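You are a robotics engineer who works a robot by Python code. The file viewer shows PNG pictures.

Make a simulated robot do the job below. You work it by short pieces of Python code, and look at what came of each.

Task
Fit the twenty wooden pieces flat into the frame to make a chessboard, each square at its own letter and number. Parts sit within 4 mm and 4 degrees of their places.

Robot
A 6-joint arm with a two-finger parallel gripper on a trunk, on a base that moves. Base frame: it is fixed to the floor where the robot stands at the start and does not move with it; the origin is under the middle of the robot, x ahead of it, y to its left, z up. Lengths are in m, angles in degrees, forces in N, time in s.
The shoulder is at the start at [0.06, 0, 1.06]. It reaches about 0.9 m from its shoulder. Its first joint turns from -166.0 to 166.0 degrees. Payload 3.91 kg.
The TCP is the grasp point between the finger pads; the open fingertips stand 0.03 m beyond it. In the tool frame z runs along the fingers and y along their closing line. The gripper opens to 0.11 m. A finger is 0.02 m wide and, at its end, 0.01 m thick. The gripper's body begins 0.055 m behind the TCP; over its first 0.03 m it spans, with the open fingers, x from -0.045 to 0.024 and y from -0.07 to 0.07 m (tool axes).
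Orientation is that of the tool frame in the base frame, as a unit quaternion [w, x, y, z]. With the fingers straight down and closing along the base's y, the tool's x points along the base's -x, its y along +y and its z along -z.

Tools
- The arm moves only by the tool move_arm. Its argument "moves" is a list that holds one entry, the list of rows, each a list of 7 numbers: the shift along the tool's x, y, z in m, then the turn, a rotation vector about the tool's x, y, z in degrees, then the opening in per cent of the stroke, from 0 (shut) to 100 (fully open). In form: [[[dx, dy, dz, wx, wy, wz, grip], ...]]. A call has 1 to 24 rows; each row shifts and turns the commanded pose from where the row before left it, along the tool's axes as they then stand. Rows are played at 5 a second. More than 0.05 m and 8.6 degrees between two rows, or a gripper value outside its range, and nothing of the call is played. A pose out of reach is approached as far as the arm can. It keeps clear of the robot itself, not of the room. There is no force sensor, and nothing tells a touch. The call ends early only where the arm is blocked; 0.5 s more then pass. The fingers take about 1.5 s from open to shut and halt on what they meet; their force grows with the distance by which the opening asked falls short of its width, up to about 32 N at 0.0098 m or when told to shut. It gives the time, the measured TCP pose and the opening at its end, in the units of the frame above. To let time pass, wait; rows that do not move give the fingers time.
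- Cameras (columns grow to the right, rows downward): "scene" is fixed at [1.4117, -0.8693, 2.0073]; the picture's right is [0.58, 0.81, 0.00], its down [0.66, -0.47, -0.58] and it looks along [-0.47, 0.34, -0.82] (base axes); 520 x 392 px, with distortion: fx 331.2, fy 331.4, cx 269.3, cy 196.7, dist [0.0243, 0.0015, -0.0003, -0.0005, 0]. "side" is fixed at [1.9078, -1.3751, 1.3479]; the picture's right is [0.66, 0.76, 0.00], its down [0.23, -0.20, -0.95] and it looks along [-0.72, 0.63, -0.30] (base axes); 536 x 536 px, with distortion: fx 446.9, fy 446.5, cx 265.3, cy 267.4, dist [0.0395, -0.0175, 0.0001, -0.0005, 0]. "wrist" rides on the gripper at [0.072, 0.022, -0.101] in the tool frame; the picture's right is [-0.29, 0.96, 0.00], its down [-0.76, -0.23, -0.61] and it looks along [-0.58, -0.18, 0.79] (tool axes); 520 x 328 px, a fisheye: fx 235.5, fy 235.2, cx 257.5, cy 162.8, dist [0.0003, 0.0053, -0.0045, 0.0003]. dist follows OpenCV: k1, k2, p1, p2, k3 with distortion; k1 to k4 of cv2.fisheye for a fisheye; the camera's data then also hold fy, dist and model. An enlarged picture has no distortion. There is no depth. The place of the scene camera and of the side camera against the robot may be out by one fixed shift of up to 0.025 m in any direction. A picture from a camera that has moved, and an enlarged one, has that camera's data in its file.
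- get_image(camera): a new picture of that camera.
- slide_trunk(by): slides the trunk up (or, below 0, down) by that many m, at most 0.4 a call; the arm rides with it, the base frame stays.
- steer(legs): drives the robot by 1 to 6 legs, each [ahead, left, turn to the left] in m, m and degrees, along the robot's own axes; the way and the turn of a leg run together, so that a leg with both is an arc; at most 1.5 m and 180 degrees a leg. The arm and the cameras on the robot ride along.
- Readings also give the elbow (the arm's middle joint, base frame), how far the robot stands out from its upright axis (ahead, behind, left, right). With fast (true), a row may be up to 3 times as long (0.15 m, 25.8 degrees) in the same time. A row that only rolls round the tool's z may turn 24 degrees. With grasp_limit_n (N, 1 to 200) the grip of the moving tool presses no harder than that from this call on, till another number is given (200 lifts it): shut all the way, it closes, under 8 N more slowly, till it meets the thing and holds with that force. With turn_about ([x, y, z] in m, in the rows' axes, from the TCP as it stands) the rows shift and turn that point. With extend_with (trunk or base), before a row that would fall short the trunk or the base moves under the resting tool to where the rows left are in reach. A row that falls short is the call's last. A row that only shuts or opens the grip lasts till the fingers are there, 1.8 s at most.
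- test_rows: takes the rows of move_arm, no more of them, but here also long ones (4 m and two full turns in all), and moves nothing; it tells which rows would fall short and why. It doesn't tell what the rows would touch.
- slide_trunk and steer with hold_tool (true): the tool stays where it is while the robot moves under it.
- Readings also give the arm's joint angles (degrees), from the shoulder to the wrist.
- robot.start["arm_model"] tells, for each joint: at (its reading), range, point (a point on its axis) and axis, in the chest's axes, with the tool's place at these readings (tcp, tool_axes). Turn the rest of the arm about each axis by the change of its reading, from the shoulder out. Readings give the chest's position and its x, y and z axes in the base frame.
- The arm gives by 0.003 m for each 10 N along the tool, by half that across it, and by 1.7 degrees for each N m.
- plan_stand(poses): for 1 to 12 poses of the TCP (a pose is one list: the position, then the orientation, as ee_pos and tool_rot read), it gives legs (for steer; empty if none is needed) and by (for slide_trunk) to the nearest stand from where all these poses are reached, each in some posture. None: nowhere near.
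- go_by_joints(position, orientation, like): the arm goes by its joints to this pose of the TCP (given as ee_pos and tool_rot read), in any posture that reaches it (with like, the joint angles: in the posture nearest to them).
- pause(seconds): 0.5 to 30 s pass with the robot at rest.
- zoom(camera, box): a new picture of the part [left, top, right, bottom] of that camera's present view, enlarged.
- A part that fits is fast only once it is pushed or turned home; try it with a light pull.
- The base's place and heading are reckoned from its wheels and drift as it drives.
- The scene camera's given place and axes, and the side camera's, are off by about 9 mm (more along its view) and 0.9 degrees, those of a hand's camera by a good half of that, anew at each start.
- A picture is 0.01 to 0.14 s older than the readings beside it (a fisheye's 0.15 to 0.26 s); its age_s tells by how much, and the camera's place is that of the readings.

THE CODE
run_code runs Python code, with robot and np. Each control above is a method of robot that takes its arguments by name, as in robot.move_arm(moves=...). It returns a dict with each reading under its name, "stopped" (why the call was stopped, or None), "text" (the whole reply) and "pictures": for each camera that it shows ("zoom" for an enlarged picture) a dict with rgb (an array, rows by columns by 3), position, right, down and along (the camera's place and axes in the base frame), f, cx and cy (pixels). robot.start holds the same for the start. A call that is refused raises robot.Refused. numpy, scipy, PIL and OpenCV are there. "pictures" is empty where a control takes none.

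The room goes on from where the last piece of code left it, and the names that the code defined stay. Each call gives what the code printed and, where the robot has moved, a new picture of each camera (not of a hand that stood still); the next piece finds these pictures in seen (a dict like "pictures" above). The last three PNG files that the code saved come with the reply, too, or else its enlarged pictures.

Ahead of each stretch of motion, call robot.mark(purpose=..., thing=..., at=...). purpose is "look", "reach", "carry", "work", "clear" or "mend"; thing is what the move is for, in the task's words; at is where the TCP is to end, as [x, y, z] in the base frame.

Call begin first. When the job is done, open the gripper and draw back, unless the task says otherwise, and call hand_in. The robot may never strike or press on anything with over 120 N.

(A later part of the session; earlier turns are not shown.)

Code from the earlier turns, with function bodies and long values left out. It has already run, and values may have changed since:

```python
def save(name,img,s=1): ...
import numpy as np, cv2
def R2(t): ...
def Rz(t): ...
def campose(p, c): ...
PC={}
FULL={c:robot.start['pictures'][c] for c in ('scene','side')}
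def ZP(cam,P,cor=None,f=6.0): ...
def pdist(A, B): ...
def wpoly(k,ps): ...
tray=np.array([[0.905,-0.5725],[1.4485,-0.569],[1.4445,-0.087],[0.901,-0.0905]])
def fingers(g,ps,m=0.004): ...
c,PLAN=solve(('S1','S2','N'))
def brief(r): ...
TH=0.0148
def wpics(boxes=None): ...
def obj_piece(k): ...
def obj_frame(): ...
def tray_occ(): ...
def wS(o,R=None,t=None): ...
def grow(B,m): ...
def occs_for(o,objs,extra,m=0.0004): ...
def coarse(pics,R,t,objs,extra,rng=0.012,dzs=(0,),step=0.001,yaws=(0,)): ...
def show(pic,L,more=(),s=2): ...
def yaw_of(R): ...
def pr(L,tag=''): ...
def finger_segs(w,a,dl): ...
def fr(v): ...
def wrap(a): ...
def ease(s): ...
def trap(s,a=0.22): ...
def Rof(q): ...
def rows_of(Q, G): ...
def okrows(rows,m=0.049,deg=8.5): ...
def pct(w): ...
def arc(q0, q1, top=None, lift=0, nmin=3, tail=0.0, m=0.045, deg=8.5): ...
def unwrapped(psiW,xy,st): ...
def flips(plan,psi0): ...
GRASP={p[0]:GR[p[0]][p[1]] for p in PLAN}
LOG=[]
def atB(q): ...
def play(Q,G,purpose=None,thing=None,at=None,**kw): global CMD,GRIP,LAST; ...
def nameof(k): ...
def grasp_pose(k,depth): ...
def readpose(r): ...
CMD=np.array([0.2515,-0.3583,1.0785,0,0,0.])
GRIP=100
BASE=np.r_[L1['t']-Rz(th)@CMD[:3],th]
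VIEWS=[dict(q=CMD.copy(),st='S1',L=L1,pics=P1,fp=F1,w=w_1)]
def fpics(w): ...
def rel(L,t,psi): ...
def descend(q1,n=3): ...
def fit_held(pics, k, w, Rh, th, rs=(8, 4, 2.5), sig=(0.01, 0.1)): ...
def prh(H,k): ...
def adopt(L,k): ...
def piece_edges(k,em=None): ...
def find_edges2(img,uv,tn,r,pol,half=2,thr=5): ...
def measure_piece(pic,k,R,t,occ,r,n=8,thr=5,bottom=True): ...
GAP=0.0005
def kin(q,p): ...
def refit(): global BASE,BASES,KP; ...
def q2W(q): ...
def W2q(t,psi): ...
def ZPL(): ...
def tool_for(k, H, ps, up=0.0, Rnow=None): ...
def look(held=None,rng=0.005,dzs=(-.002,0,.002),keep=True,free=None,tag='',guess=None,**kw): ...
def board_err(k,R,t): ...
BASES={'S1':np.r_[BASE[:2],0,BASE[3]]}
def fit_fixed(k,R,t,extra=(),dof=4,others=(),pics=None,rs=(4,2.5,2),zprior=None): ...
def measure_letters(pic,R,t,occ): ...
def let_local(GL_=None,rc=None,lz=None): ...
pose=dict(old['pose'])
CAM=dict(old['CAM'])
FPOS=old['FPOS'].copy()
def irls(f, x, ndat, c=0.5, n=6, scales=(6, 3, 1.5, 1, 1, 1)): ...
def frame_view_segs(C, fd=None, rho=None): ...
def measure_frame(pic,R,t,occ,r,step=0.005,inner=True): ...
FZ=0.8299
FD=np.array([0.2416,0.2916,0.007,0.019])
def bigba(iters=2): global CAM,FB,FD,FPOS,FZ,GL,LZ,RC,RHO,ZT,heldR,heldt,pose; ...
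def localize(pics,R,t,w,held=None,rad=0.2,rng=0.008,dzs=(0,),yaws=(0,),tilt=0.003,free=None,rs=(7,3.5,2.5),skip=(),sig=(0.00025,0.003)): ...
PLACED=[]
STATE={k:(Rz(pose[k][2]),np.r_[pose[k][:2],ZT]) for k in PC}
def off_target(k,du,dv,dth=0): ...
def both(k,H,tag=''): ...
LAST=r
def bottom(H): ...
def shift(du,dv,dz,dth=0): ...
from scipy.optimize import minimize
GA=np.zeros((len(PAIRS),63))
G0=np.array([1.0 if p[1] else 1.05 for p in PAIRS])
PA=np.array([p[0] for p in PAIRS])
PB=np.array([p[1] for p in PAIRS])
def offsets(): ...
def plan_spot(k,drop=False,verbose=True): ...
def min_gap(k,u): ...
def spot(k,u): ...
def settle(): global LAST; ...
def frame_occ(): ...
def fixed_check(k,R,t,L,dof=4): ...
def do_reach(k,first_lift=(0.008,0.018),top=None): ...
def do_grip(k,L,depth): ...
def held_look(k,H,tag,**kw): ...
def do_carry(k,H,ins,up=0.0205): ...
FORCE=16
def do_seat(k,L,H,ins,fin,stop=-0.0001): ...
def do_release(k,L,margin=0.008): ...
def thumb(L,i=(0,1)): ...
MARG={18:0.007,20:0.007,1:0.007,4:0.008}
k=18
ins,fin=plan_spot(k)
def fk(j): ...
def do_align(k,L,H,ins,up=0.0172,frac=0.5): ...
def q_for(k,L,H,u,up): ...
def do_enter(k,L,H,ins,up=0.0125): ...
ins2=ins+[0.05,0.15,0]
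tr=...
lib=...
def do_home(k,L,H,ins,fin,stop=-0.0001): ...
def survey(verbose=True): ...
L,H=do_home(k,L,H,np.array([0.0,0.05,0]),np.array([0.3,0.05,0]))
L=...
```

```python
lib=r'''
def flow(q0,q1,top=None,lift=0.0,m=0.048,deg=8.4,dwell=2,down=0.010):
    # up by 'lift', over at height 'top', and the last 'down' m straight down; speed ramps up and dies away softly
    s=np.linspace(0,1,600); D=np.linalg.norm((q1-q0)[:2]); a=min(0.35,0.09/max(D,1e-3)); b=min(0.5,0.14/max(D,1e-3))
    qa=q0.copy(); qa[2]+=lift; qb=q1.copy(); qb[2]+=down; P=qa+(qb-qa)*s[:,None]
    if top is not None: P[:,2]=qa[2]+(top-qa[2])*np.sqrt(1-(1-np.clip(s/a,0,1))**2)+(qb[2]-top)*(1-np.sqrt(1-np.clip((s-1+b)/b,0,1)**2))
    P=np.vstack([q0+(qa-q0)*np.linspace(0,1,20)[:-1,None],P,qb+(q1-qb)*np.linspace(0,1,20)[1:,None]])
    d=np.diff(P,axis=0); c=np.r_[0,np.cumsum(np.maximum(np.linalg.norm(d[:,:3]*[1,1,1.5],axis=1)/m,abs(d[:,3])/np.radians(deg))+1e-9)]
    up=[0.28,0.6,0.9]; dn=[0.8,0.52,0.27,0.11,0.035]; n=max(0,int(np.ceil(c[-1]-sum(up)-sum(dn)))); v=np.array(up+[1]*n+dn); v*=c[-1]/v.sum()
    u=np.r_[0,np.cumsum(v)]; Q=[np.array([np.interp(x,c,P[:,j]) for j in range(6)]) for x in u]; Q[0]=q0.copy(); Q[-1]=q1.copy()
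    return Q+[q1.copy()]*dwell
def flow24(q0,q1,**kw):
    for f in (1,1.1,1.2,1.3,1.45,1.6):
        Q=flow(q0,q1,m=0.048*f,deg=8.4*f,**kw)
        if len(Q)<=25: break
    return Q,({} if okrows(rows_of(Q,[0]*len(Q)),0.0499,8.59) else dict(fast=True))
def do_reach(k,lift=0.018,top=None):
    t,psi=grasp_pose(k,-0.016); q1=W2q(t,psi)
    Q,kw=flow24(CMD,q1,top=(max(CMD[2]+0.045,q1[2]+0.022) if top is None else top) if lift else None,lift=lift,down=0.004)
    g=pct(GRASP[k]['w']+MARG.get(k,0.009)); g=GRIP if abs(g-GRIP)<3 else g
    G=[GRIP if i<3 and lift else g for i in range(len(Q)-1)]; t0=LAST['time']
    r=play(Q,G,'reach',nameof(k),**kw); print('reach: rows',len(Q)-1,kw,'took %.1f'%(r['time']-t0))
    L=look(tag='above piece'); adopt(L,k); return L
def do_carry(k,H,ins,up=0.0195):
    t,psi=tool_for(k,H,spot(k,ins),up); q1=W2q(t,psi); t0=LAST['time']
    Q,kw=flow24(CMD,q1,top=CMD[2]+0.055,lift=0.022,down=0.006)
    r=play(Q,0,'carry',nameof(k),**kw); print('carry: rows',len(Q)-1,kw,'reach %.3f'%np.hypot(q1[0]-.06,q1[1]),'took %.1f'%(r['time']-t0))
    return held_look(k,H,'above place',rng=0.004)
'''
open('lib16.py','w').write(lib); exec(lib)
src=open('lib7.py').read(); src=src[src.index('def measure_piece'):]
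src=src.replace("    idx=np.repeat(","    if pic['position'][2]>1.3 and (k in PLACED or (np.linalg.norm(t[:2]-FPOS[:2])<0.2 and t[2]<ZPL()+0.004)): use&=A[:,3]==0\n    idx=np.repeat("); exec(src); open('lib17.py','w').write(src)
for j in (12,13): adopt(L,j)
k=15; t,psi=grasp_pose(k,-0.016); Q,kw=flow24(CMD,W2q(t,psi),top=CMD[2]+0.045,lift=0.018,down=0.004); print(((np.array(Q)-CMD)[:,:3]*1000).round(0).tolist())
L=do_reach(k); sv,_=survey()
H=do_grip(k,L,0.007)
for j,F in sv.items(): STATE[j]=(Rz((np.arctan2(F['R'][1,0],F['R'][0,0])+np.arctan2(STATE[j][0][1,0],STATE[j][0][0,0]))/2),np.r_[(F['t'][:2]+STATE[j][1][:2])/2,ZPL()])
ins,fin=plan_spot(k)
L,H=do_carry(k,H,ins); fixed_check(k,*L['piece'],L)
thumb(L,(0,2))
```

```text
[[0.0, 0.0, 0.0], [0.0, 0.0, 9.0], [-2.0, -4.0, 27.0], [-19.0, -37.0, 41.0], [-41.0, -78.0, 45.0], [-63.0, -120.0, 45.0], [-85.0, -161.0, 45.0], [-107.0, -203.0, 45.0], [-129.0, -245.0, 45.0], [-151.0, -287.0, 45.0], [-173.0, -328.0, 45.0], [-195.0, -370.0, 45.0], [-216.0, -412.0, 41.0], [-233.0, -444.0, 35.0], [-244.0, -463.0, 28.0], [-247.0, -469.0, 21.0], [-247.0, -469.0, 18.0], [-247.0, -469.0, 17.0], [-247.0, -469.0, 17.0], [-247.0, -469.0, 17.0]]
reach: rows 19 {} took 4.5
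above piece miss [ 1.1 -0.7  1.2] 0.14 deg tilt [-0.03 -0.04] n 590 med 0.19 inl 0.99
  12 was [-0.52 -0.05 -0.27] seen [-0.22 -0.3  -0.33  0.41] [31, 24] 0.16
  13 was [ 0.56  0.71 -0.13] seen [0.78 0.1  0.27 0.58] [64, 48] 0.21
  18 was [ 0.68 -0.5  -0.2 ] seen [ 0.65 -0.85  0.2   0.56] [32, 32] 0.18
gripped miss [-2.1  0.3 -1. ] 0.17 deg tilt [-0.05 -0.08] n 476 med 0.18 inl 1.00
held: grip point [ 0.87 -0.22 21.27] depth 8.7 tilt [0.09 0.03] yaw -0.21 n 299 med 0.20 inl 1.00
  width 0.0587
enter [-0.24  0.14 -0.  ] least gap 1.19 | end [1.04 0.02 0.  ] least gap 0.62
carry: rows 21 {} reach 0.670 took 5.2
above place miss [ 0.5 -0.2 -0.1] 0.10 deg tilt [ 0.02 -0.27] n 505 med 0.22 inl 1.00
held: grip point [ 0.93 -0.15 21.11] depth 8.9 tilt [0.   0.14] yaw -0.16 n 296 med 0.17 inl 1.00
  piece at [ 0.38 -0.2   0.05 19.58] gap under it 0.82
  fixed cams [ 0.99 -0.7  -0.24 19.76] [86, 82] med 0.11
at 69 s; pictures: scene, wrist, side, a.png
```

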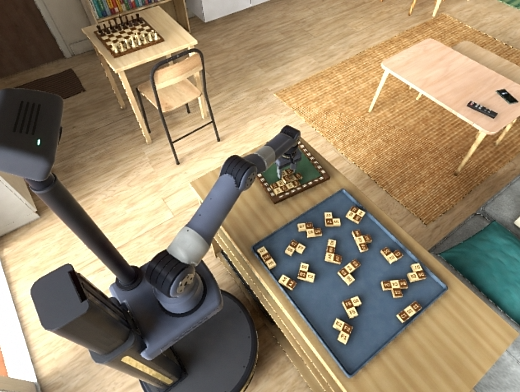

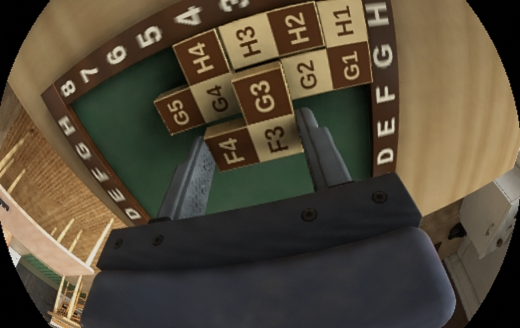

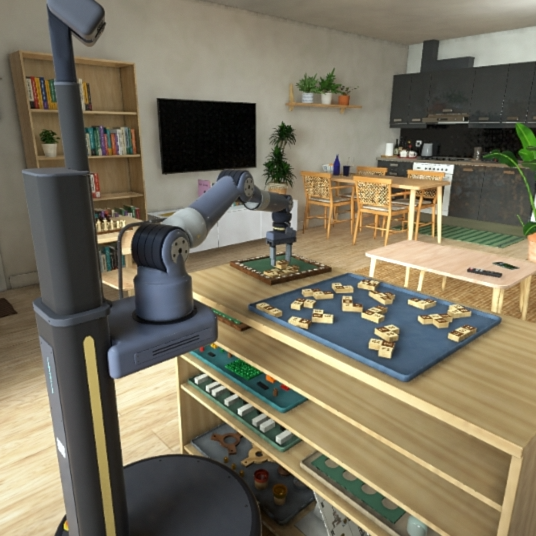

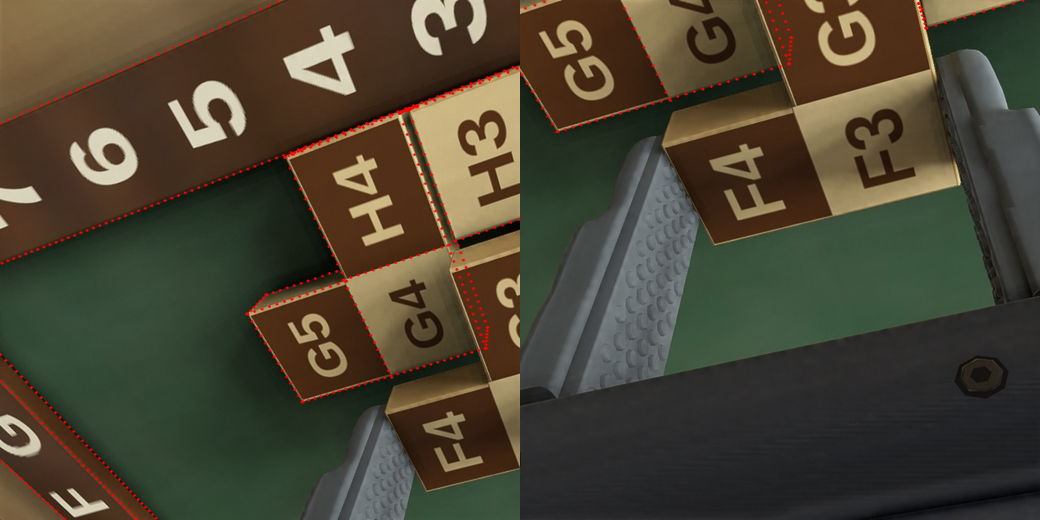

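```python
def quick(k,H,tag=''):
    P=wpics(); Rp,tp=q2W(CMD); L=localize(P,Rp,tp,LAST['grip_width'],held=(k,H['R'],H['t']),rng=0.003,dzs=(-.001,0,.001)); R,t=L['R']@H['R'],L['t']+L['R']@H['t']
    Rr,tr=readpose(LAST); print(tag,LAST['time'],'age',P[0]['age_s'],'wrist',board_err(k,R,t).round(2),'tilt',np.degrees(L['R'][:2,2]).round(2),'read-cmd',((tr-CMD[:3])*1000).round(1),LAST['joint angles']); fixed_check(k,R,t,L)
quick(k,H,'now')
for i in range(2):
    play([CMD.copy()]*3,0); quick(k,H,'rows')
save('a.png',np.zeros((8,8,3)))
```

```text
now 69.0 age 0.188 wrist [ 0.38 -0.2   0.05 19.58] tilt [ 0.02 -0.27] read-cmd [ 1.8 -2.1 -0.5] [-19.2, 76.7, 0.0, 25.3, 0.2, 78.2, -62.8]
  fixed cams [ 1.   -0.71 -0.25 19.76] [86, 81] med 0.11
rows 69.4 age 0.203 wrist [ 0.83 -0.43  0.04 18.8 ] tilt [ 0.03 -0.29] read-cmd [ 1.8 -2.2 -0.6] [-19.2, 76.7, 0.0, 25.3, 0.2, 78.1, -62.8]
  fixed cams [ 0.9  -0.57 -0.24 18.97] [81, 73] med 0.10
rows 69.9 age 0.201 wrist [ 0.79 -0.45  0.04 18.75] tilt [ 0.03 -0.29] read-cmd [ 1.8 -2.2 -0.6] [-19.2, 76.7, 0.0, 25.3, 0.2, 78.1, -62.8]
  fixed cams [ 0.87 -0.6  -0.23 18.92] [81, 72] med 0.12
at 70 s; pictures: scene, wrist, side, a.png
```

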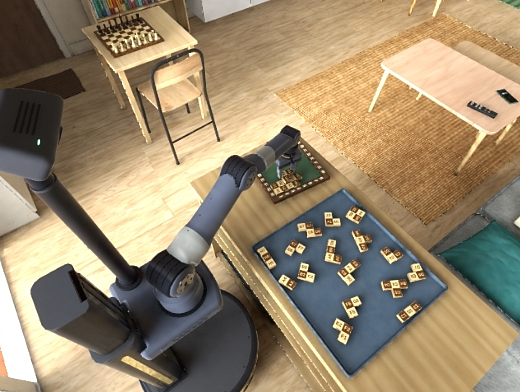

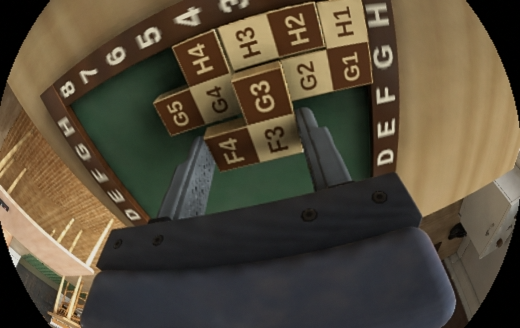

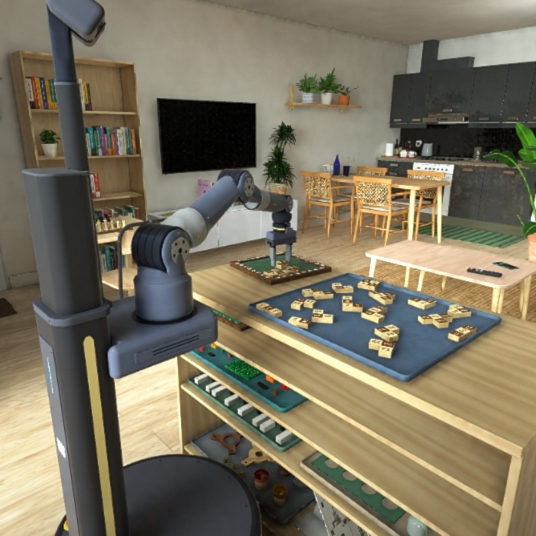

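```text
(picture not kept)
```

```python
VIEWS.pop(); VIEWS.pop(); refit()
L,H=held_look(k,H,'settled',rng=0.002)
ins=np.array([-0.8,0.1,0.])
def did(tag): print('   ',tag,'t',LAST['time'])
def do_align(k,L,H,ins,up=0.0168,frac=0.6):
    t,psi=tool_for(k,H,spot(k,ins),up,L['R']); qv=rel(L,t,psi); qm=W2q(t,psi); qm[3]=qv[3]; qm[2]=qv[2]; q1=qm+(qv-qm)*frac; t0=LAST['time']
    print('  step',((q1-CMD)*1000).round(1)[:4],'seen',((qv-CMD)*1000).round(1)[:2],'model',((qm-CMD)*1000).round(1)[:2])
    r=play([CMD.copy(),(CMD+q1)/2,q1,q1,q1],0,'carry',nameof(k)); print('  align took %.1f'%(r['time']-t0))
    if r['time']-t0>1.05: settle()
    return held_look(k,H,'aligned',rng=0.003,keep=False)
L,H=do_align(k,L,H,ins); F=fixed_check(k,*L['piece'],L)
if np.abs(L['e'][:2]-ins[:2]).max()<0.8 and np.abs(board_err(k,F['R'],F['t'])[:2]-L['e'][:2]).max()<0.45:
    t0=LAST['time']; L,H=do_home(k,L,H,ins,np.array([0.9,0.05,0])); print('home took',LAST['time']-t0)
    if L['ok']: L=do_release(k,L); print({j:(d*1000).round(2) for j,d in L['d'].items()})
thumb(L,(0,2))
```

```text
settled miss [ 0.2 -0.1 -1.1] 0.12 deg tilt [ 0.02 -0.29] n 508 med 0.21 inl 1.00
held: grip point [ 0.94 -0.14 21.1 ] depth 8.9 tilt [-0.02  0.19] yaw -0.14 n 296 med 0.18 inl 1.00
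  piece at [ 0.8  -0.45  0.03 18.77] gap under it 0.57
  step [ 0.8  1.5 -2.  -0.5] seen [0.8 1.5] model [0.7 1.5]
  align took 0.9
aligned miss [ 0.7  0.1 -0.2] 0.12 deg tilt [ 0.03 -0.32] n 503 med 0.22 inl 1.00
held: grip point [ 0.93 -0.15 21.11] depth 8.9 tilt [-0.01  0.21] yaw -0.14 n 297 med 0.18 inl 1.00
  piece at [-0.14  0.27  0.02 17.24] gap under it 1.14
  fixed cams [-0.08  0.11 -0.27 17.6 ] [80, 72] med 0.11
down miss [ 0.6 -0.   0.5] 0.14 deg tilt [ 0.02 -0.29] n 481 med 0.22 inl 1.00
held: grip point [ 1.   -0.14 21.01] depth 9.0 tilt [-0.14  0.18] yaw -0.12 n 254 med 0.15 inl 0.98
  piece at [ 0.84 -0.07  0.01  0.72] gap under it 0.77
home took 1.9000000000000057
let go miss [-0.1  0.4 -0.2] -0.00 deg tilt [ 0.1  -0.39] n 688 med 0.21 inl 0.99
  LIES 15 [0.6  0.2  0.02 0.  ] points 199
  fixed cams [0.66 0.24 0.14 0.28] [60, 61] med 0.16
{12: array([-0.03,  0.  , -0.39]), 13: array([ 0.02, -0.01,  0.65]), 15: array([-0.21,  0.3 ,  0.29]), 18: array([ 0.02, -0.04,  0.56])}
at 74 s; pictures: scene, wrist, side, a.png
```

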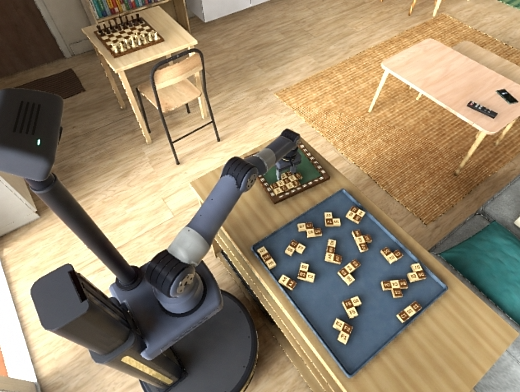

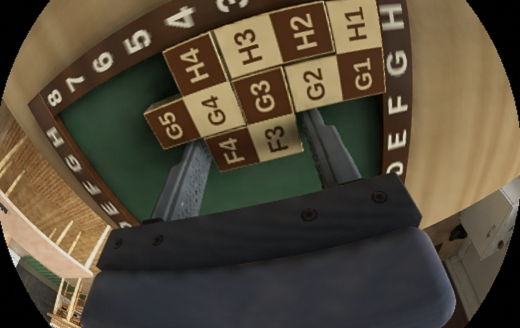

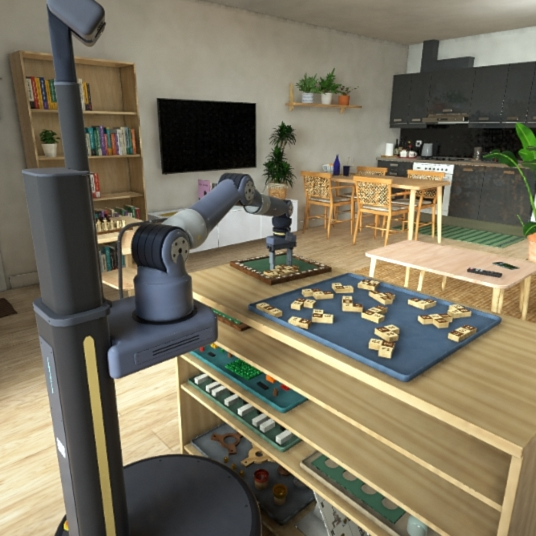

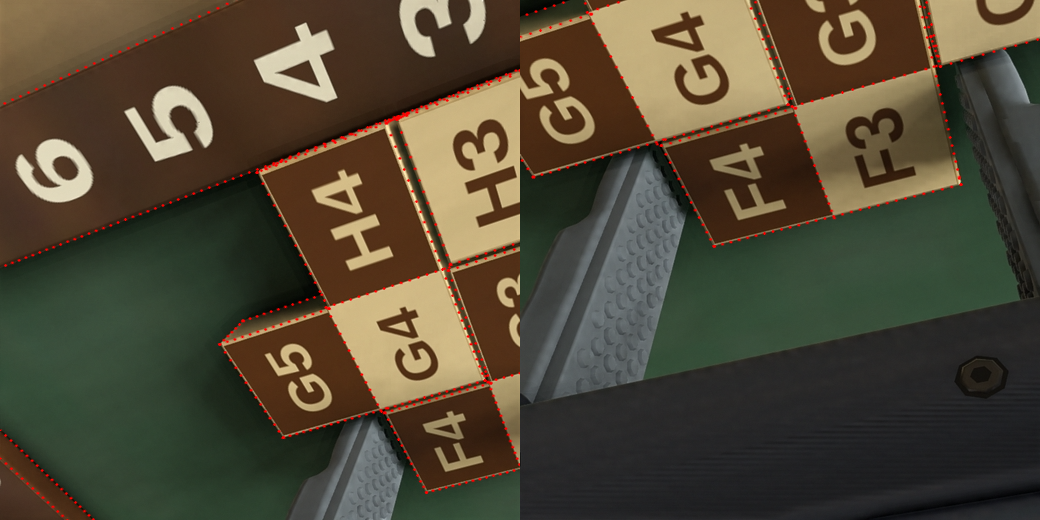

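```python
lib=r'''
def gaps(k,u,walls=True):
    x=offsets(); x[3*k:3*k+3]=u[:3]; done=np.array(([0] if walls else [])+[j for j in PLACED if j!=k]); mine=((PA==k)&np.isin(PB,done))|((PB==k)&np.isin(PA,done))
    g=(G0+GA@x)[mine]; return g.min() if len(g) else 9.0
def plan3(k,drop=False):
    ins2,fin=plan_spot(k,drop,verbose=False); x=offsets(); done=np.array(PLACED)
    mine=((PA==k)&np.isin(PB,done))|((PB==k)&np.isin(PA,done)); wall=(PA==k)&(PB==0)
    def G_(u): z=x.copy(); z[3*k:3*k+3]=u; return G0+GA@z
    ins1=minimize(lambda u:np.exp(-(G_(u)[mine]-1.5)/0.3).sum()+0.15*((u-fin)[:2]**2).sum()+10*(u[2]-fin[2])**2,fin,method='L-BFGS-B').x
    ins2=minimize(lambda u:np.exp(-(G_(u)[mine]-0.5)/0.3).sum()+np.exp(-(G_(u)[wall]-1.2)/0.3).sum()+0.25*((u-fin)[:2]**2).sum()+10*(u[2]-fin[2])**2,fin,method='L-BFGS-B').x
    print('plan',k,'enter',ins1.round(2),'gap %.2f'%gaps(k,ins1,False),'| at rim',ins2.round(2),'%.2f'%gaps(k,ins2),'| end',fin.round(2),'%.2f'%gaps(k,fin))
    return ins1,ins2,fin
def do_reach(k,lift=0.018,top=None,rng=0.005):
    t,psi=grasp_pose(k,-0.014); q1=W2q(t,psi)
    Q,kw=flow24(CMD,q1,top=(max(CMD[2]+0.045,q1[2]+0.022) if top is None else top) if lift else None,lift=lift,down=0.004,dwell=1)
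    g=pct(GRASP[k]['w']+MARG.get(k,0.009)); g=GRIP if abs(g-GRIP)<3 else g
    G=[GRIP if i<2 and lift else g for i in range(len(Q)-1)]; t0=LAST['time']
    r=play(Q,G,'reach',nameof(k),**kw); print('reach: rows',len(Q)-1,kw,'took %.1f'%(r['time']-t0)); settle()
    L=look(tag='above piece',rng=rng); adopt(L,k); return L
def do_grip(k,L,depth):
    t,psi=grasp_pose(k,depth); qv=rel(L,t,psi); q1=qv.copy(); q1[:3]+=0.35*(W2q(t,psi)-qv)[:3]; Q=descend(q1)+[q1,q1]
    r=play(Q,[GRIP]*4+[0],'reach',nameof(k),grasp_limit_n=FORCE)
    L=look(tag='gripped',rng=0.003,dzs=(-.001,0,.001),free={k:(0.002,0.03)},keep=False); adopt(L,k)
    H=fit_held(L['pics'],k,r['grip_width'],L['R'].T@STATE[k][0],L['R'].T@(STATE[k][1]-L['t']),sig=(0.001,0.005)); prh(H,k); print('  width',r['grip_width'])
    assert abs(r['grip_width']-GRASP[k]['w'])<0.002
    return H
def do_carry(k,H,ins,up=0.0195,lift=0.022,top=0.055,rng=0.004):
    t,psi=tool_for(k,H,spot(k,ins),up); q1=W2q(t,psi); t0=LAST['time']
    Q,kw=flow24(CMD,q1,top=CMD[2]+top if lift else None,lift=lift,down=0.006,dwell=1)
    r=play(Q,0,'carry',nameof(k),**kw); print('carry: rows',len(Q)-1,kw,'reach %.3f'%np.hypot(q1[0]-.06,q1[1]),'took %.1f'%(r['time']-t0)); settle()
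    L,H=held_look(k,H,'above place',rng=rng); take(L); return L,H
def take(L,least=60):
    for j in PLACED:
        if L['cnt'].get(j,0)>least: adopt(L,j)
def depth_of(k,H): return 0.03-(H['t']+H['R']@np.r_[GRASP[k]['loc'],0])[2]
def do_home(k,L,H,sp,stop=-0.0002):
    i1,i2,fin=sp; z0=L['e'][3]/1000
    steps=([(i1,max(z0-0.002,0.0163))] if z0>0.0158 else [])+([(i1,0.0135)] if z0>0.0145 else [])
    if stop<0.001: steps+=[((i1+i2)/2,0.0105),(i2,0.008),(i2,0.0045),((i2+fin)/2,0.0015)]
    else: steps+=[((i1+fin)/2,0.0105),(fin,(0.0105+stop)/2)]
    steps+=[(fin,stop)]*3; t0=LAST['time']
    r=play([CMD.copy()]+[q_for(k,L,H,u,z) for u,z in steps],0,'carry',nameof(k)); print('home: rows',len(steps),'took %.1f'%(r['time']-t0))
    L,H2=held_look(k,H,'down',rng=0.002,dzs=(-.001,0,.001,.002,.003,.004,.005),keep=False)
    tl=np.degrees(np.linalg.norm((H2['R']-H['R'])[:2,2]))
    L['ok']=L['e'][3]<stop*1000+1.5 and tl<1.2 and np.abs(L['e'][:2]-fin[:2]).max()<1.0
    return L,H2
def fit_in(k,L,H,drop=False):
    sp=plan3(k,drop); i1=sp[0]
    if gaps(k,i1,False)<1.75 or np.abs(L['e'][:2]-i1[:2]).max()>1.5 or gaps(k,sp[1])<0.7 and False:
        L,H=do_align(k,L,H,i1); take(L); sp=plan3(k,drop)
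        if np.abs(L['e'][:2]-sp[0][:2]).max()>1.0: print('NOT ALIGNED'); return L,H,False
    stop=depth_of(k,H)+0.0009 if drop else -0.0002
    L,H=do_home(k,L,H,sp,stop)
    if not L['ok']: print('NOT SEATED'); return L,H,False
    L=do_release(k,L); take(L); return L,H,True
def centre(k):
    g=GRASP[k]; a=1-g['ax']; m=g['loc'][a]/0.03+PC[k].c[a]
    if '/' not in g['name']: g['loc']=g['loc'].copy(); g['loc'][a]=(np.floor(m)+0.5-PC[k].c[a])*0.03
def clear_on_tray(k):
    g=GRASP[k]; F=fingers(g,pose[k],MARG.get(k,0.009)/2); order=[p[0] for p in PLAN]
    return round(min(cv2.pointPolygonTest((tray*1000).astype(np.float32),(float(p[0]*1000),float(p[1]*1000)),True) for f in F for p in f),1),round(1000*min([min(pdist(f,wpoly(j,pose[j])) for f in F) for j in order[order.index(k)+1:]]+[0.1]),1)
'''
open('lib18.py','w').write(lib); exec(lib)
for p_ in PLAN[4:]:
    if not p_[5]: centre(p_[0])
print({p_[0]:clear_on_tray(p_[0]) for p_ in PLAN[4:]})
take(L)
k=14; sp=plan3(k)
L=do_reach(k); H=do_grip(k,L,0.008); L,H=do_carry(k,H,sp[0]); L,H,ok=fit_in(k,L,H)
thumb(L,(0,2))
```

```text
{14: (46.9, 20.1), 11: (112.9, 84.2), 16: (63.1, 22.1), 20: (1.3, 36.8), 19: (6.5, 69.6), 3: (54.2, 36.8), 7: (64.0, 22.5), 10: (190.5, 55.1), 17: (53.8, 54.9), 2: (83.7, 24.9), 4: (0.7, 55.1), 6: (6.7, 49.0), 8: (24.8, 57.2), 9: (177.8, 100.0), 1: (2.7, 100.0), 5: (60.5, 100.0)}
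plan 14 enter [-1.81 -1.18 -0.03] gap 2.29 | at rim [-0.85  0.42 -0.02] 0.77 | end [ 0.23  0.01 -0.02] 0.24
reach: rows 21 {} took 4.9
above piece miss [ 1.3  0.1 -0.3] -0.12 deg tilt [-0.04  0.11] n 374 med 0.15 inl 1.00
gripped miss [ 0.6  0.4 -0.2] -0.16 deg tilt [-0.08  0.13] n 330 med 0.14 inl 1.00
held: grip point [4.800e-01 1.000e-02 2.169e+01] depth 8.3 tilt [-0.07 -0.14] yaw -0.16 n 238 med 0.16 inl 1.00
  width 0.0288
carry: rows 22 {} reach 0.648 took 5.2
above place miss [ 0.5 -0.3 -0.7] 0.07 deg tilt [ 0.14 -0.2 ] n 528 med 0.16 inl 0.98
held: grip point [ 0.49 -0.   21.88] depth 8.1 tilt [-0.3  -0.01] yaw -0.16 n 238 med 0.20 inl 1.00
  piece at [-1.23 -1.45  0.04 18.81] gap under it -0.45
plan 14 enter [-1.75 -1.21 -0.03] gap 2.28 | at rim [-0.79  0.4  -0.02] 0.76 | end [ 0.28  0.01 -0.02] 0.24
home: rows 9 took 1.8
down miss [-1.  -0.4  0.2] 0.13 deg tilt [ 0.16 -0.14] n 496 med 0.16 inl 0.99
held: grip point [ 0.59  0.03 21.72] depth 8.3 tilt [-0.49  0.04] yaw -0.14 n 210 med 0.14 inl 0.96
  piece at [-0.86 -0.42  0.02  0.66] gap under it 0.61
NOT SEATED
at 88 s; pictures: scene, wrist, side, a.png
```

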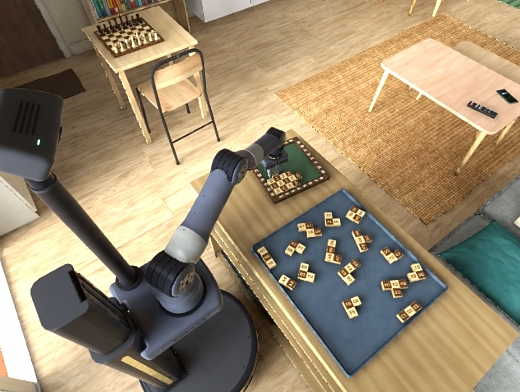

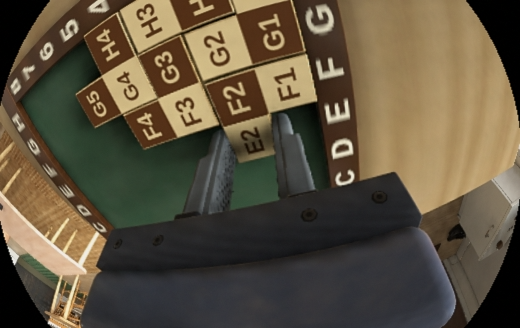

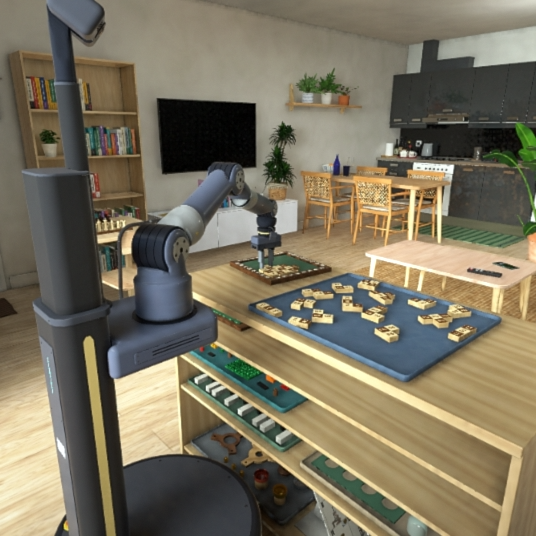

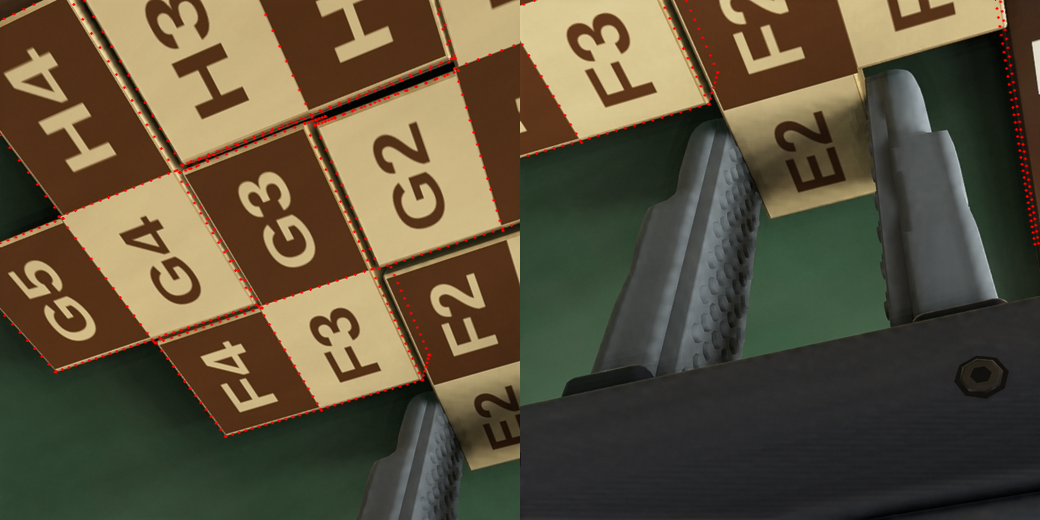

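```python
take(L)
def do_nudge(k,L,H,u,up=0.0003):
    q1=q_for(k,L,H,u,up); t0=LAST['time']; r=play([CMD.copy(),(CMD+q1)/2,q1,q1,q1],0,'carry',nameof(k)); print('nudge took %.1f'%(r['time']-t0))
    return held_look(k,H,'nudged',rng=0.002,keep=False,free={j:(0.0007,0.008) for j in PLACED})
L,H=do_nudge(k,L,H,np.array([0.6,-0.1,0.])); take(L)
if abs(L['e'][0]-0.6)<0.9: L=do_release(k,L); take(L)
print({j:board_err(j,*STATE[j])[:3].round(2).tolist() for j in PLACED})
save('a.png',np.zeros((8,8,3)))
```

```text
nudge took 0.9
nudged miss [-1.8  0.   0.5] 0.14 deg tilt [ 0.09 -0.1 ] n 500 med 0.14 inl 0.99
held: grip point [ 0.63  0.06 21.67] depth 8.3 tilt [-0.61  0.06] yaw -0.16 n 198 med 0.11 inl 1.00
  piece at [-0.24  0.3   0.04  0.64] gap under it 0.54
let go miss [ 1.2 -0.2 -1.3] 0.00 deg tilt [ 0.15 -0.13] n 652 med 0.15 inl 0.98
  LIES 14 [-0.27  0.36  0.12  0.  ] points 145
  fixed cams [-0.4   0.53  0.26  0.27] [32, 32] med 0.17
{12: [-0.43, -0.31, -0.34], 13: [0.59, 0.26, 0.11], 18: [0.69, -0.71, 0.03], 15: [0.61, 0.5, 0.01], 14: [-0.27, 0.36, 0.12]}
at 90 s; pictures: scene, wrist, side, a.png
```

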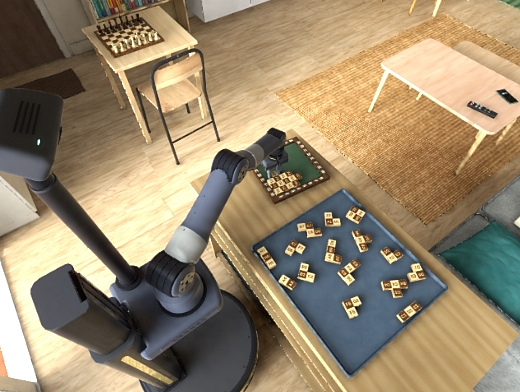

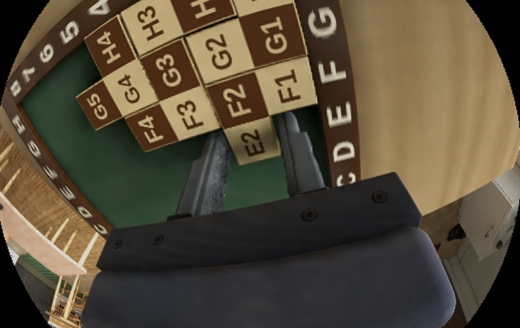

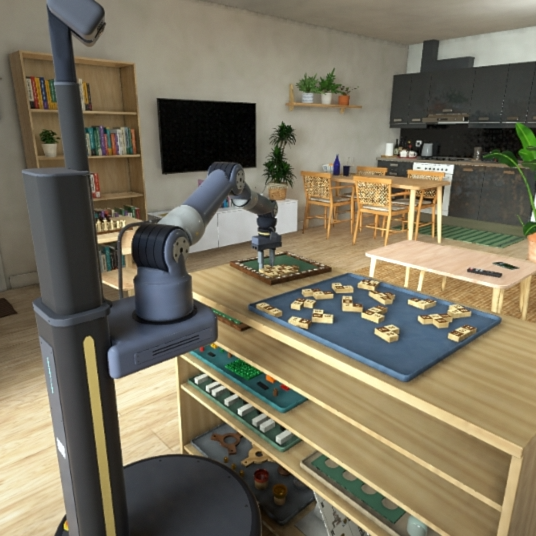

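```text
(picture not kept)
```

```python
def ZPL(): return FZ-FD[2]+TH+0.0003
for j in PLACED: STATE[j][1][2]=ZPL()
src=open('lib18.py').read(); src=src[src.index('def do_home'):src.index('def centre')]
src=src.replace("stop=-0.0002","stop=0.0003").replace("else -0.0002","else 0.0003").replace("(i2,0.0045),((i2+fin)/2,0.0015)]","((3*i2+fin)/4,0.0048),(fin,0.0022)]"); exec(src); open('lib19.py','w').write(src)
k=11; centre(k); sp=plan3(k,True)
L=do_reach(k); H=do_grip(k,L,0.0048)
leg=[0.008,0.22,0]
BASES['S2']=BASE+np.r_[R2(BASE[3])@leg[:2],0,0]; B1=BASE
STAND='S2'; BASE=BASES['S2']; t,psi=tool_for(k,H,spot(k,sp[0]),0.040); q1=W2q(t,psi); print(q1,np.hypot(q1[0]-.06,q1[1]))
Q,kw=flow24(CMD,q1,top=CMD[2]+0.055,lift=0.022,down=0.002,dwell=0)
robot.mark(purpose='carry',thing=nameof(k),at=atB(q1+np.r_[leg[:2],0,0,0,0]))
play(Q,0,**kw); r=robot.steer(legs=[leg]); LAST=r; brief(r); print(r['text'][-40:])
settle(); L,H=held_look(k,H,'after step',rng=0.012,yaws=(-.01,0,.01)); print(BASE,np.degrees(BASE[3])); fixed_check(k,*L['piece'],L)
thumb(L,(0,2))
```

```text
plan 11 enter [-1.    2.12 -0.01] gap 2.53 | at rim [-0.44  1.51 -0.01] 1.98 | end [-0.36  1.38 -0.01] 1.89
reach: rows 21 {} took 4.9
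above piece miss [ 0.4  1.1 -0.9] 0.34 deg tilt [ 0.01 -0.22] n 245 med 0.21 inl 1.00
gripped miss [ 0.9  1.  -1.3] 0.40 deg tilt [ 0.01 -0.14] n 177 med 0.16 inl 0.99
held: grip point [-0.25 -0.1  24.47] depth 5.5 tilt [0.11 0.15] yaw 0.67 n 104 med 0.15 inl 1.00
  width 0.0287
[ 7.32017269e-01 -1.40843203e-04  8.91576184e-01 -1.27442945e-01
  0.00000000e+00  0.00000000e+00] 0.6720172834974395
{'time': 103.0, 'ee_pos': [0.7069, -0.2161, 0.8918], 'tool_rot': [-0.002, -0.67, 0.742, 0.0], 'grip_width': 0.0287, 'joint angles': [0.3, 75.5, 0.0, 23.7, 0.1, 80.9, 6.9], 'robot x, y, heading': [0.7194, -0.9479, 91.2], 'chest position': [0.7222, -0.9475, 1.0607], 'stopped': None}
9997, -0.0247, 0.0], [0.0, 0.0014, 1.0]]
after step miss [-1.7 -0.1 -0.9] 0.17 deg tilt [-0.07 -0.14] n 566 med 0.18 inl 0.95
held: grip point [-0.3  -0.19 24.65] depth 5.4 tilt [0.29 0.18] yaw 0.57 n 105 med 0.10 inl 0.94
  piece at [-2.72  1.88  0.26 38.93] gap under it 2.31
[ 7.20441986e-01 -9.34492822e-01 -2.49817921e-04  1.60111794e+00] 91.73730041630752
  fixed cams [-2.71  2.77  0.25 38.77] [32, 55] med 0.09
at 103 s; pictures: scene, wrist, side, a.png
```

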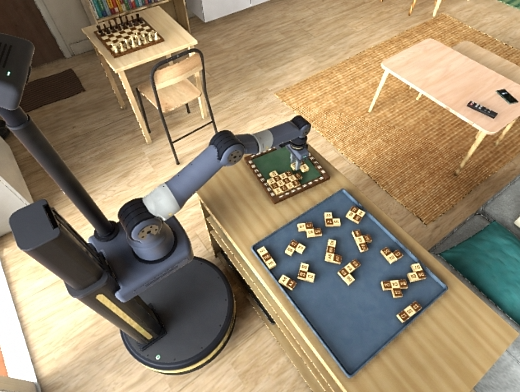

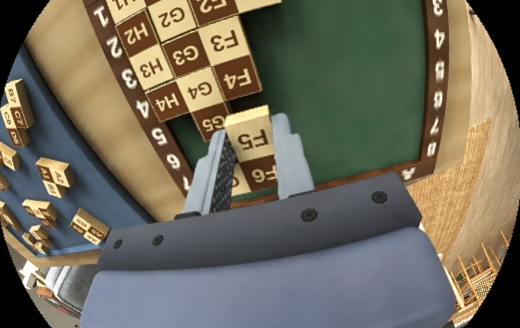

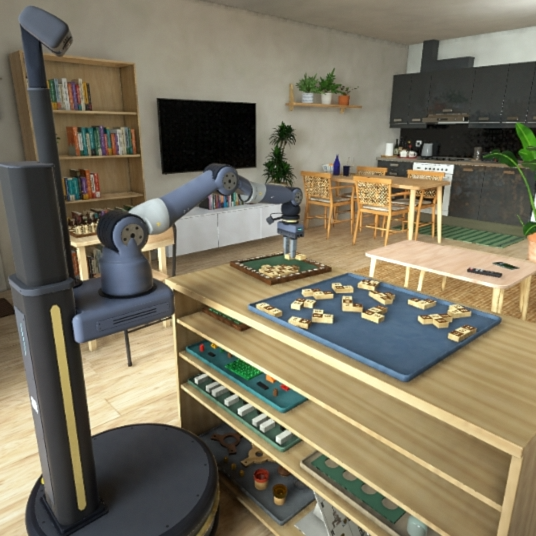

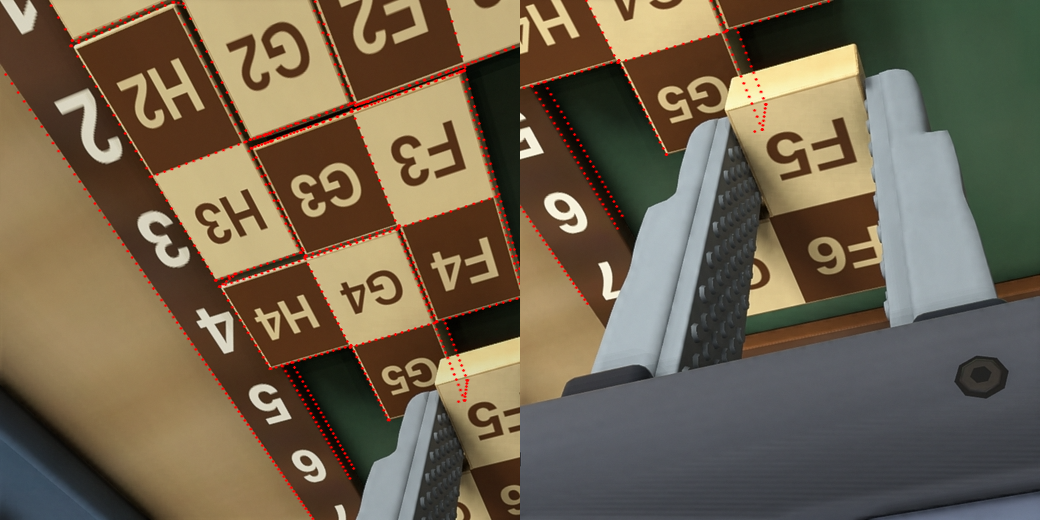

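```python
take(L); sp=plan3(k)
q1=q_for(k,L,H,sp[0],0.0175); Q=[CMD.copy()]+[CMD+(q1-CMD)*a for a in (0.3,0.7,0.93,1,1,1)]
r=play(Q,0,'carry',nameof(k)); settle(); VIEWS.pop()
L,H=held_look(k,H,'above place',rng=0.004); take(L); fixed_check(k,*L['piece'],L); sp=plan3(k)
print('depth',depth_of(k,H))
if np.abs(L['e'][:2]-sp[0][:2]).max()<1.3:
    L,H=do_home(k,L,H,sp,depth_of(k,H)+0.0011); fixed_check(k,*L['piece'],L); print(L['ok'],'tips above tops %.1f'%((L['t'][2]-0.03-ZPL())*1000))
zs_=campose(ZP('side',L['t']-[0,0,0.03],CAM['side']),CAM['side']); save('a.png',zs_['rgb'][170:370,130:400],3.5)
```

```text
plan 11 enter [-0.83  1.81  0.01] gap 2.33 | at rim [-0.02  0.85  0.01] 1.37 | end [ 0.34 -0.18  0.02] 0.34
above place miss [ 0.3  0.6 -0.2] 0.25 deg tilt [-0.07 -0.17] n 522 med 0.18 inl 0.94
held: grip point [-0.29 -0.28 24.68] depth 5.3 tilt [0.33 0.12] yaw 0.41 n 106 med 0.07 inl 0.98
  piece at [-0.69  2.53  0.41 17.5 ] gap under it 2.01
  fixed cams [-0.66  2.93  0.3  17.25] [32, 54] med 0.08
plan 11 enter [-0.83  1.78  0.01] gap 2.32 | at rim [-0.03  0.83  0.01] 1.36 | end [ 0.34 -0.2   0.01] 0.33
depth 0.005321645437929321
home: rows 7 took 1.5
down miss [-0.5 -0.1 -0.1] -0.12 deg tilt [-0.01 -0.2 ] n 525 med 0.21 inl 0.90
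held: grip point [-0.15 -0.23 24.5 ] depth 5.5 tilt [0.32 0.04] yaw 0.38 n 69 med 0.05 inl 0.97
  piece at [-0.09 -0.48 -0.08  6.68] gap under it 0.10
  fixed cams [ 0.12 -0.48  0.23  6.43] [16, 24] med 0.07
True tips above tops 1.1
at 107 s; pictures: scene, wrist, side, a.png
```

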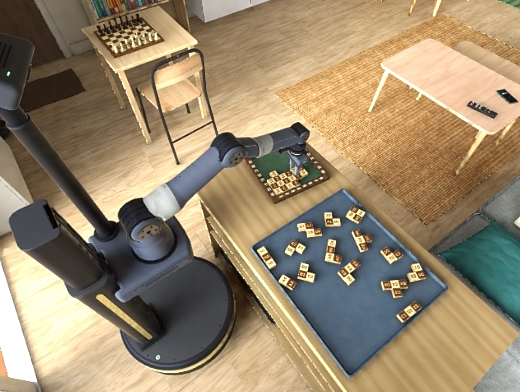

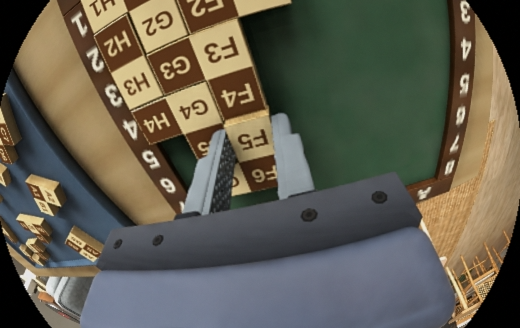

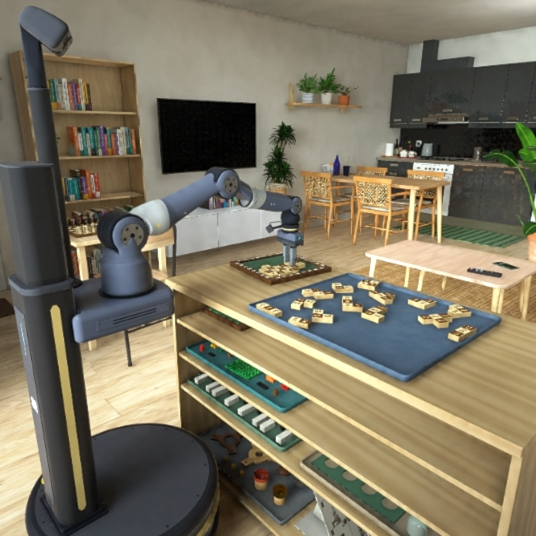

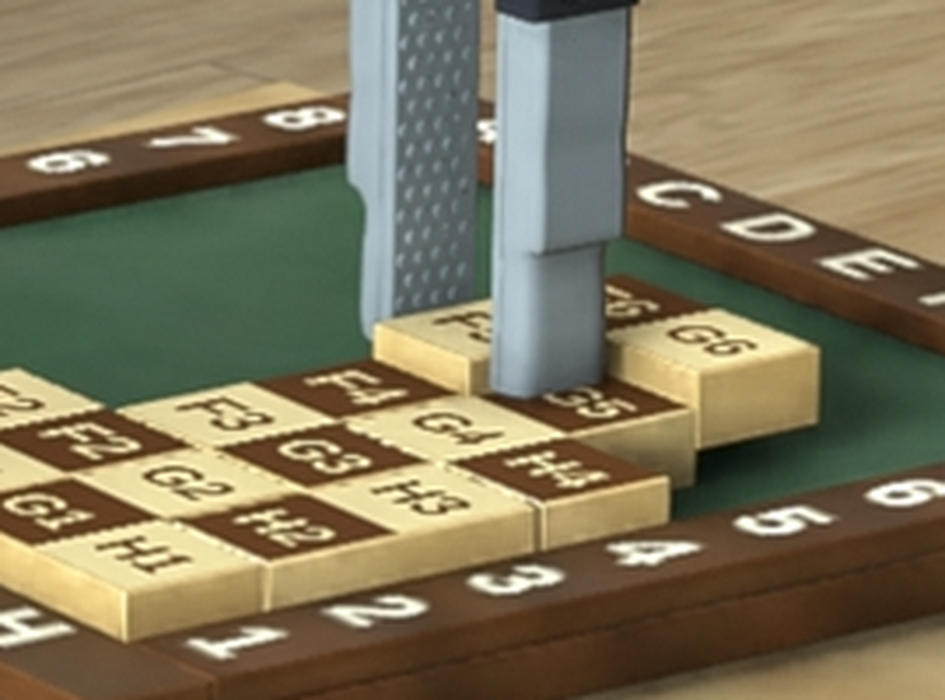

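```python
def do_release(k,L,margin=0.008,pre=None):
    g=pct(GRASP[k]['w']+margin)
    if pre is None: r=play([CMD.copy()]*3,g,'clear',nameof(k))
    else: r=play([CMD.copy(),pre,pre,pre,pre],[0,0,g,g],'clear',nameof(k))
    R,t=L['piece']; STATE[k]=(Rz(np.arctan2(R[1,0],R[0,0])),np.r_[t[:2],ZPL()]); PLACED.append(k)
    L=look(rng=0.002,dzs=(-.001,0,.001),free={k:(0.0015,0.03)},keep=False,tag='let go',guess=(L['R'],L['t'])); adopt(L,k); print('  LIES',k,board_err(k,*STATE[k]).round(2),'points',L['cnt'].get(k))
    F=fixed_check(k,*STATE[k],L); return L
L=do_release(k,L,pre=shift(0.0003,0.0006,-0.0003)); take(L)
zs_=campose(ZP('side',L['t']-[0,0,0.03],CAM['side']),CAM['side']); save('a.png',zs_['rgb'][170:370,130:400],3)
```

```text
let go miss [-0.   0.6 -0.1] 0.03 deg tilt [ 0.07 -0.37] n 621 med 0.21 inl 0.93
  LIES 11 [-0.18  0.5   0.26  0.  ] points 83
  fixed cams [-0.13  0.5   0.28 -0.12] [6] med 0.04
at 108 s; pictures: scene, wrist, side, a.png
```

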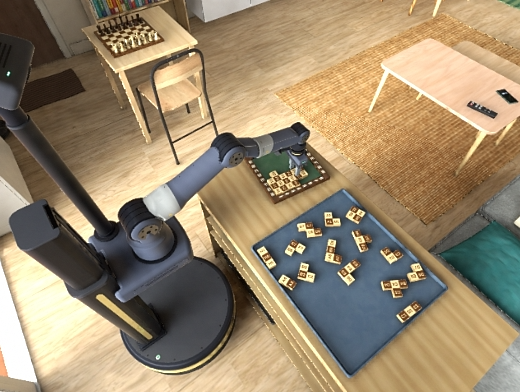

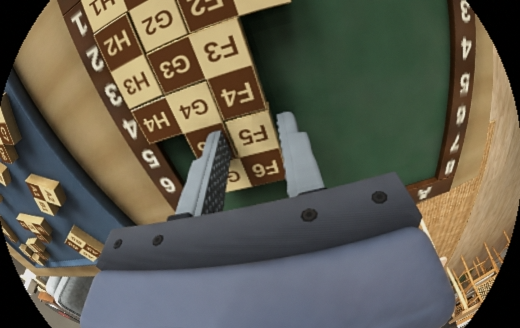

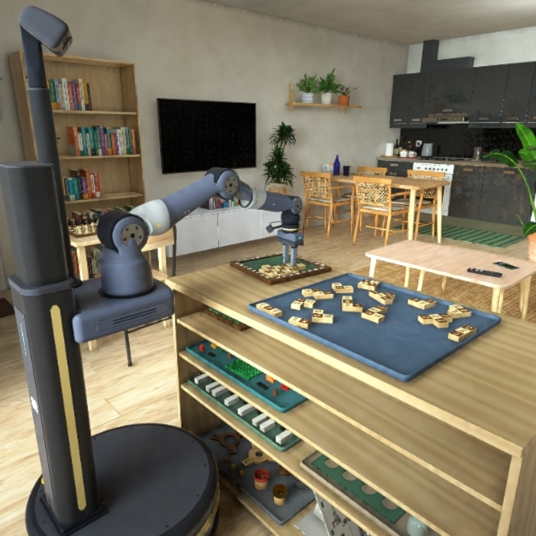

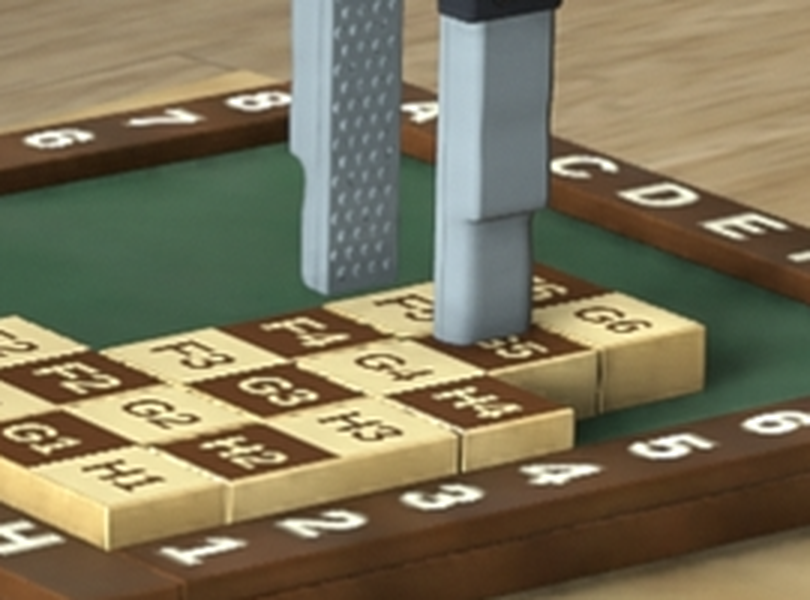

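```python
def cycle(k,depth,drop=False,rng=0.005):
    global L,H
    sp=plan3(k); L=do_reach(k,rng=rng); H=do_grip(k,L,depth); L,H=do_carry(k,H,sp[0]); L,H,ok=fit_in(k,L,H,drop); return ok
def fit_in(k,L,H,drop=False):
    sp=plan3(k); i1=sp[0]
    if gaps(k,i1,False)<1.75 or (np.abs(L['e'][:2]-i1[:2]).max()>1.5 and gaps(k,i1)<5):
        L,H=do_align(k,L,H,i1); take(L); sp=plan3(k)
        if np.abs(L['e'][:2]-sp[0][:2]).max()>1.0: print('NOT ALIGNED'); return L,H,False
    stop=depth_of(k,H)+0.001 if drop else 0.0003
    L,H=do_home(k,L,H,sp,stop)
    if not L['ok']: print('NOT SEATED'); return L,H,False
    L=do_release(k,L); take(L); return L,H,True
def blank(): save('a.png',np.zeros((8,8,3)))
k=16; ok=cycle(k,0.008,rng=0.006); blank()
```

```text
plan 16 enter [-0.06  0.01 -0.  ] gap 9.00 | at rim [-0.06  0.01 -0.  ] 9.00 | end [-0.06  0.01 -0.  ] 9.00
reach: rows 18 {} took 4.3
above piece miss [-2.1 -3.4  0.3] -0.57 deg tilt [-0.18 -0.16] n 469 med 0.21 inl 0.99
gripped miss [-1.1 -0.4  0.4] -0.20 deg tilt [-0.15 -0.1 ] n 418 med 0.24 inl 0.99
held: grip point [ 0.46 -0.18 22.39] depth 7.6 tilt [-0.02  0.09] yaw -0.08 n 290 med 0.23 inl 0.98
  width 0.059
carry: rows 19 {} reach 0.606 took 4.8
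above place miss [-0.2  0.3  0.1] 0.12 deg tilt [ 0.03 -0.19] n 497 med 0.24 inl 0.96
held: grip point [ 0.36 -0.34 22.57] depth 7.4 tilt [0.1  0.13] yaw 0.13 n 294 med 0.21 inl 0.99
  piece at [-0.1   0.36 -0.09 19.41] gap under it 9.00
plan 16 enter [-0.12  0.03 -0.  ] gap 9.00 | at rim [-0.12  0.03 -0.  ] 9.00 | end [-0.12  0.03 -0.  ] 9.00
home: rows 9 took 1.9
down miss [-0.6 -0.  -0.4] -0.01 deg tilt [ 0.05 -0.17] n 409 med 0.26 inl 0.97
held: grip point [ 0.37 -0.34 22.51] depth 7.5 tilt [0.15 0.26] yaw 0.16 n 294 med 0.19 inl 0.98
  piece at [-0.58 -0.22 -0.14 -0.17] gap under it 9.00
let go miss [-0.5 -0.6  0.2] 0.01 deg tilt [ 0.07 -0.29] n 600 med 0.26 inl 0.97
  LIES 16 [-0.87 -1.    0.05  0.  ] points 200
  fixed cams [-1.04 -0.87  0.12 -0.05] [19, 21] med 0.11
at 122 s; pictures: scene, wrist, side, a.png
```

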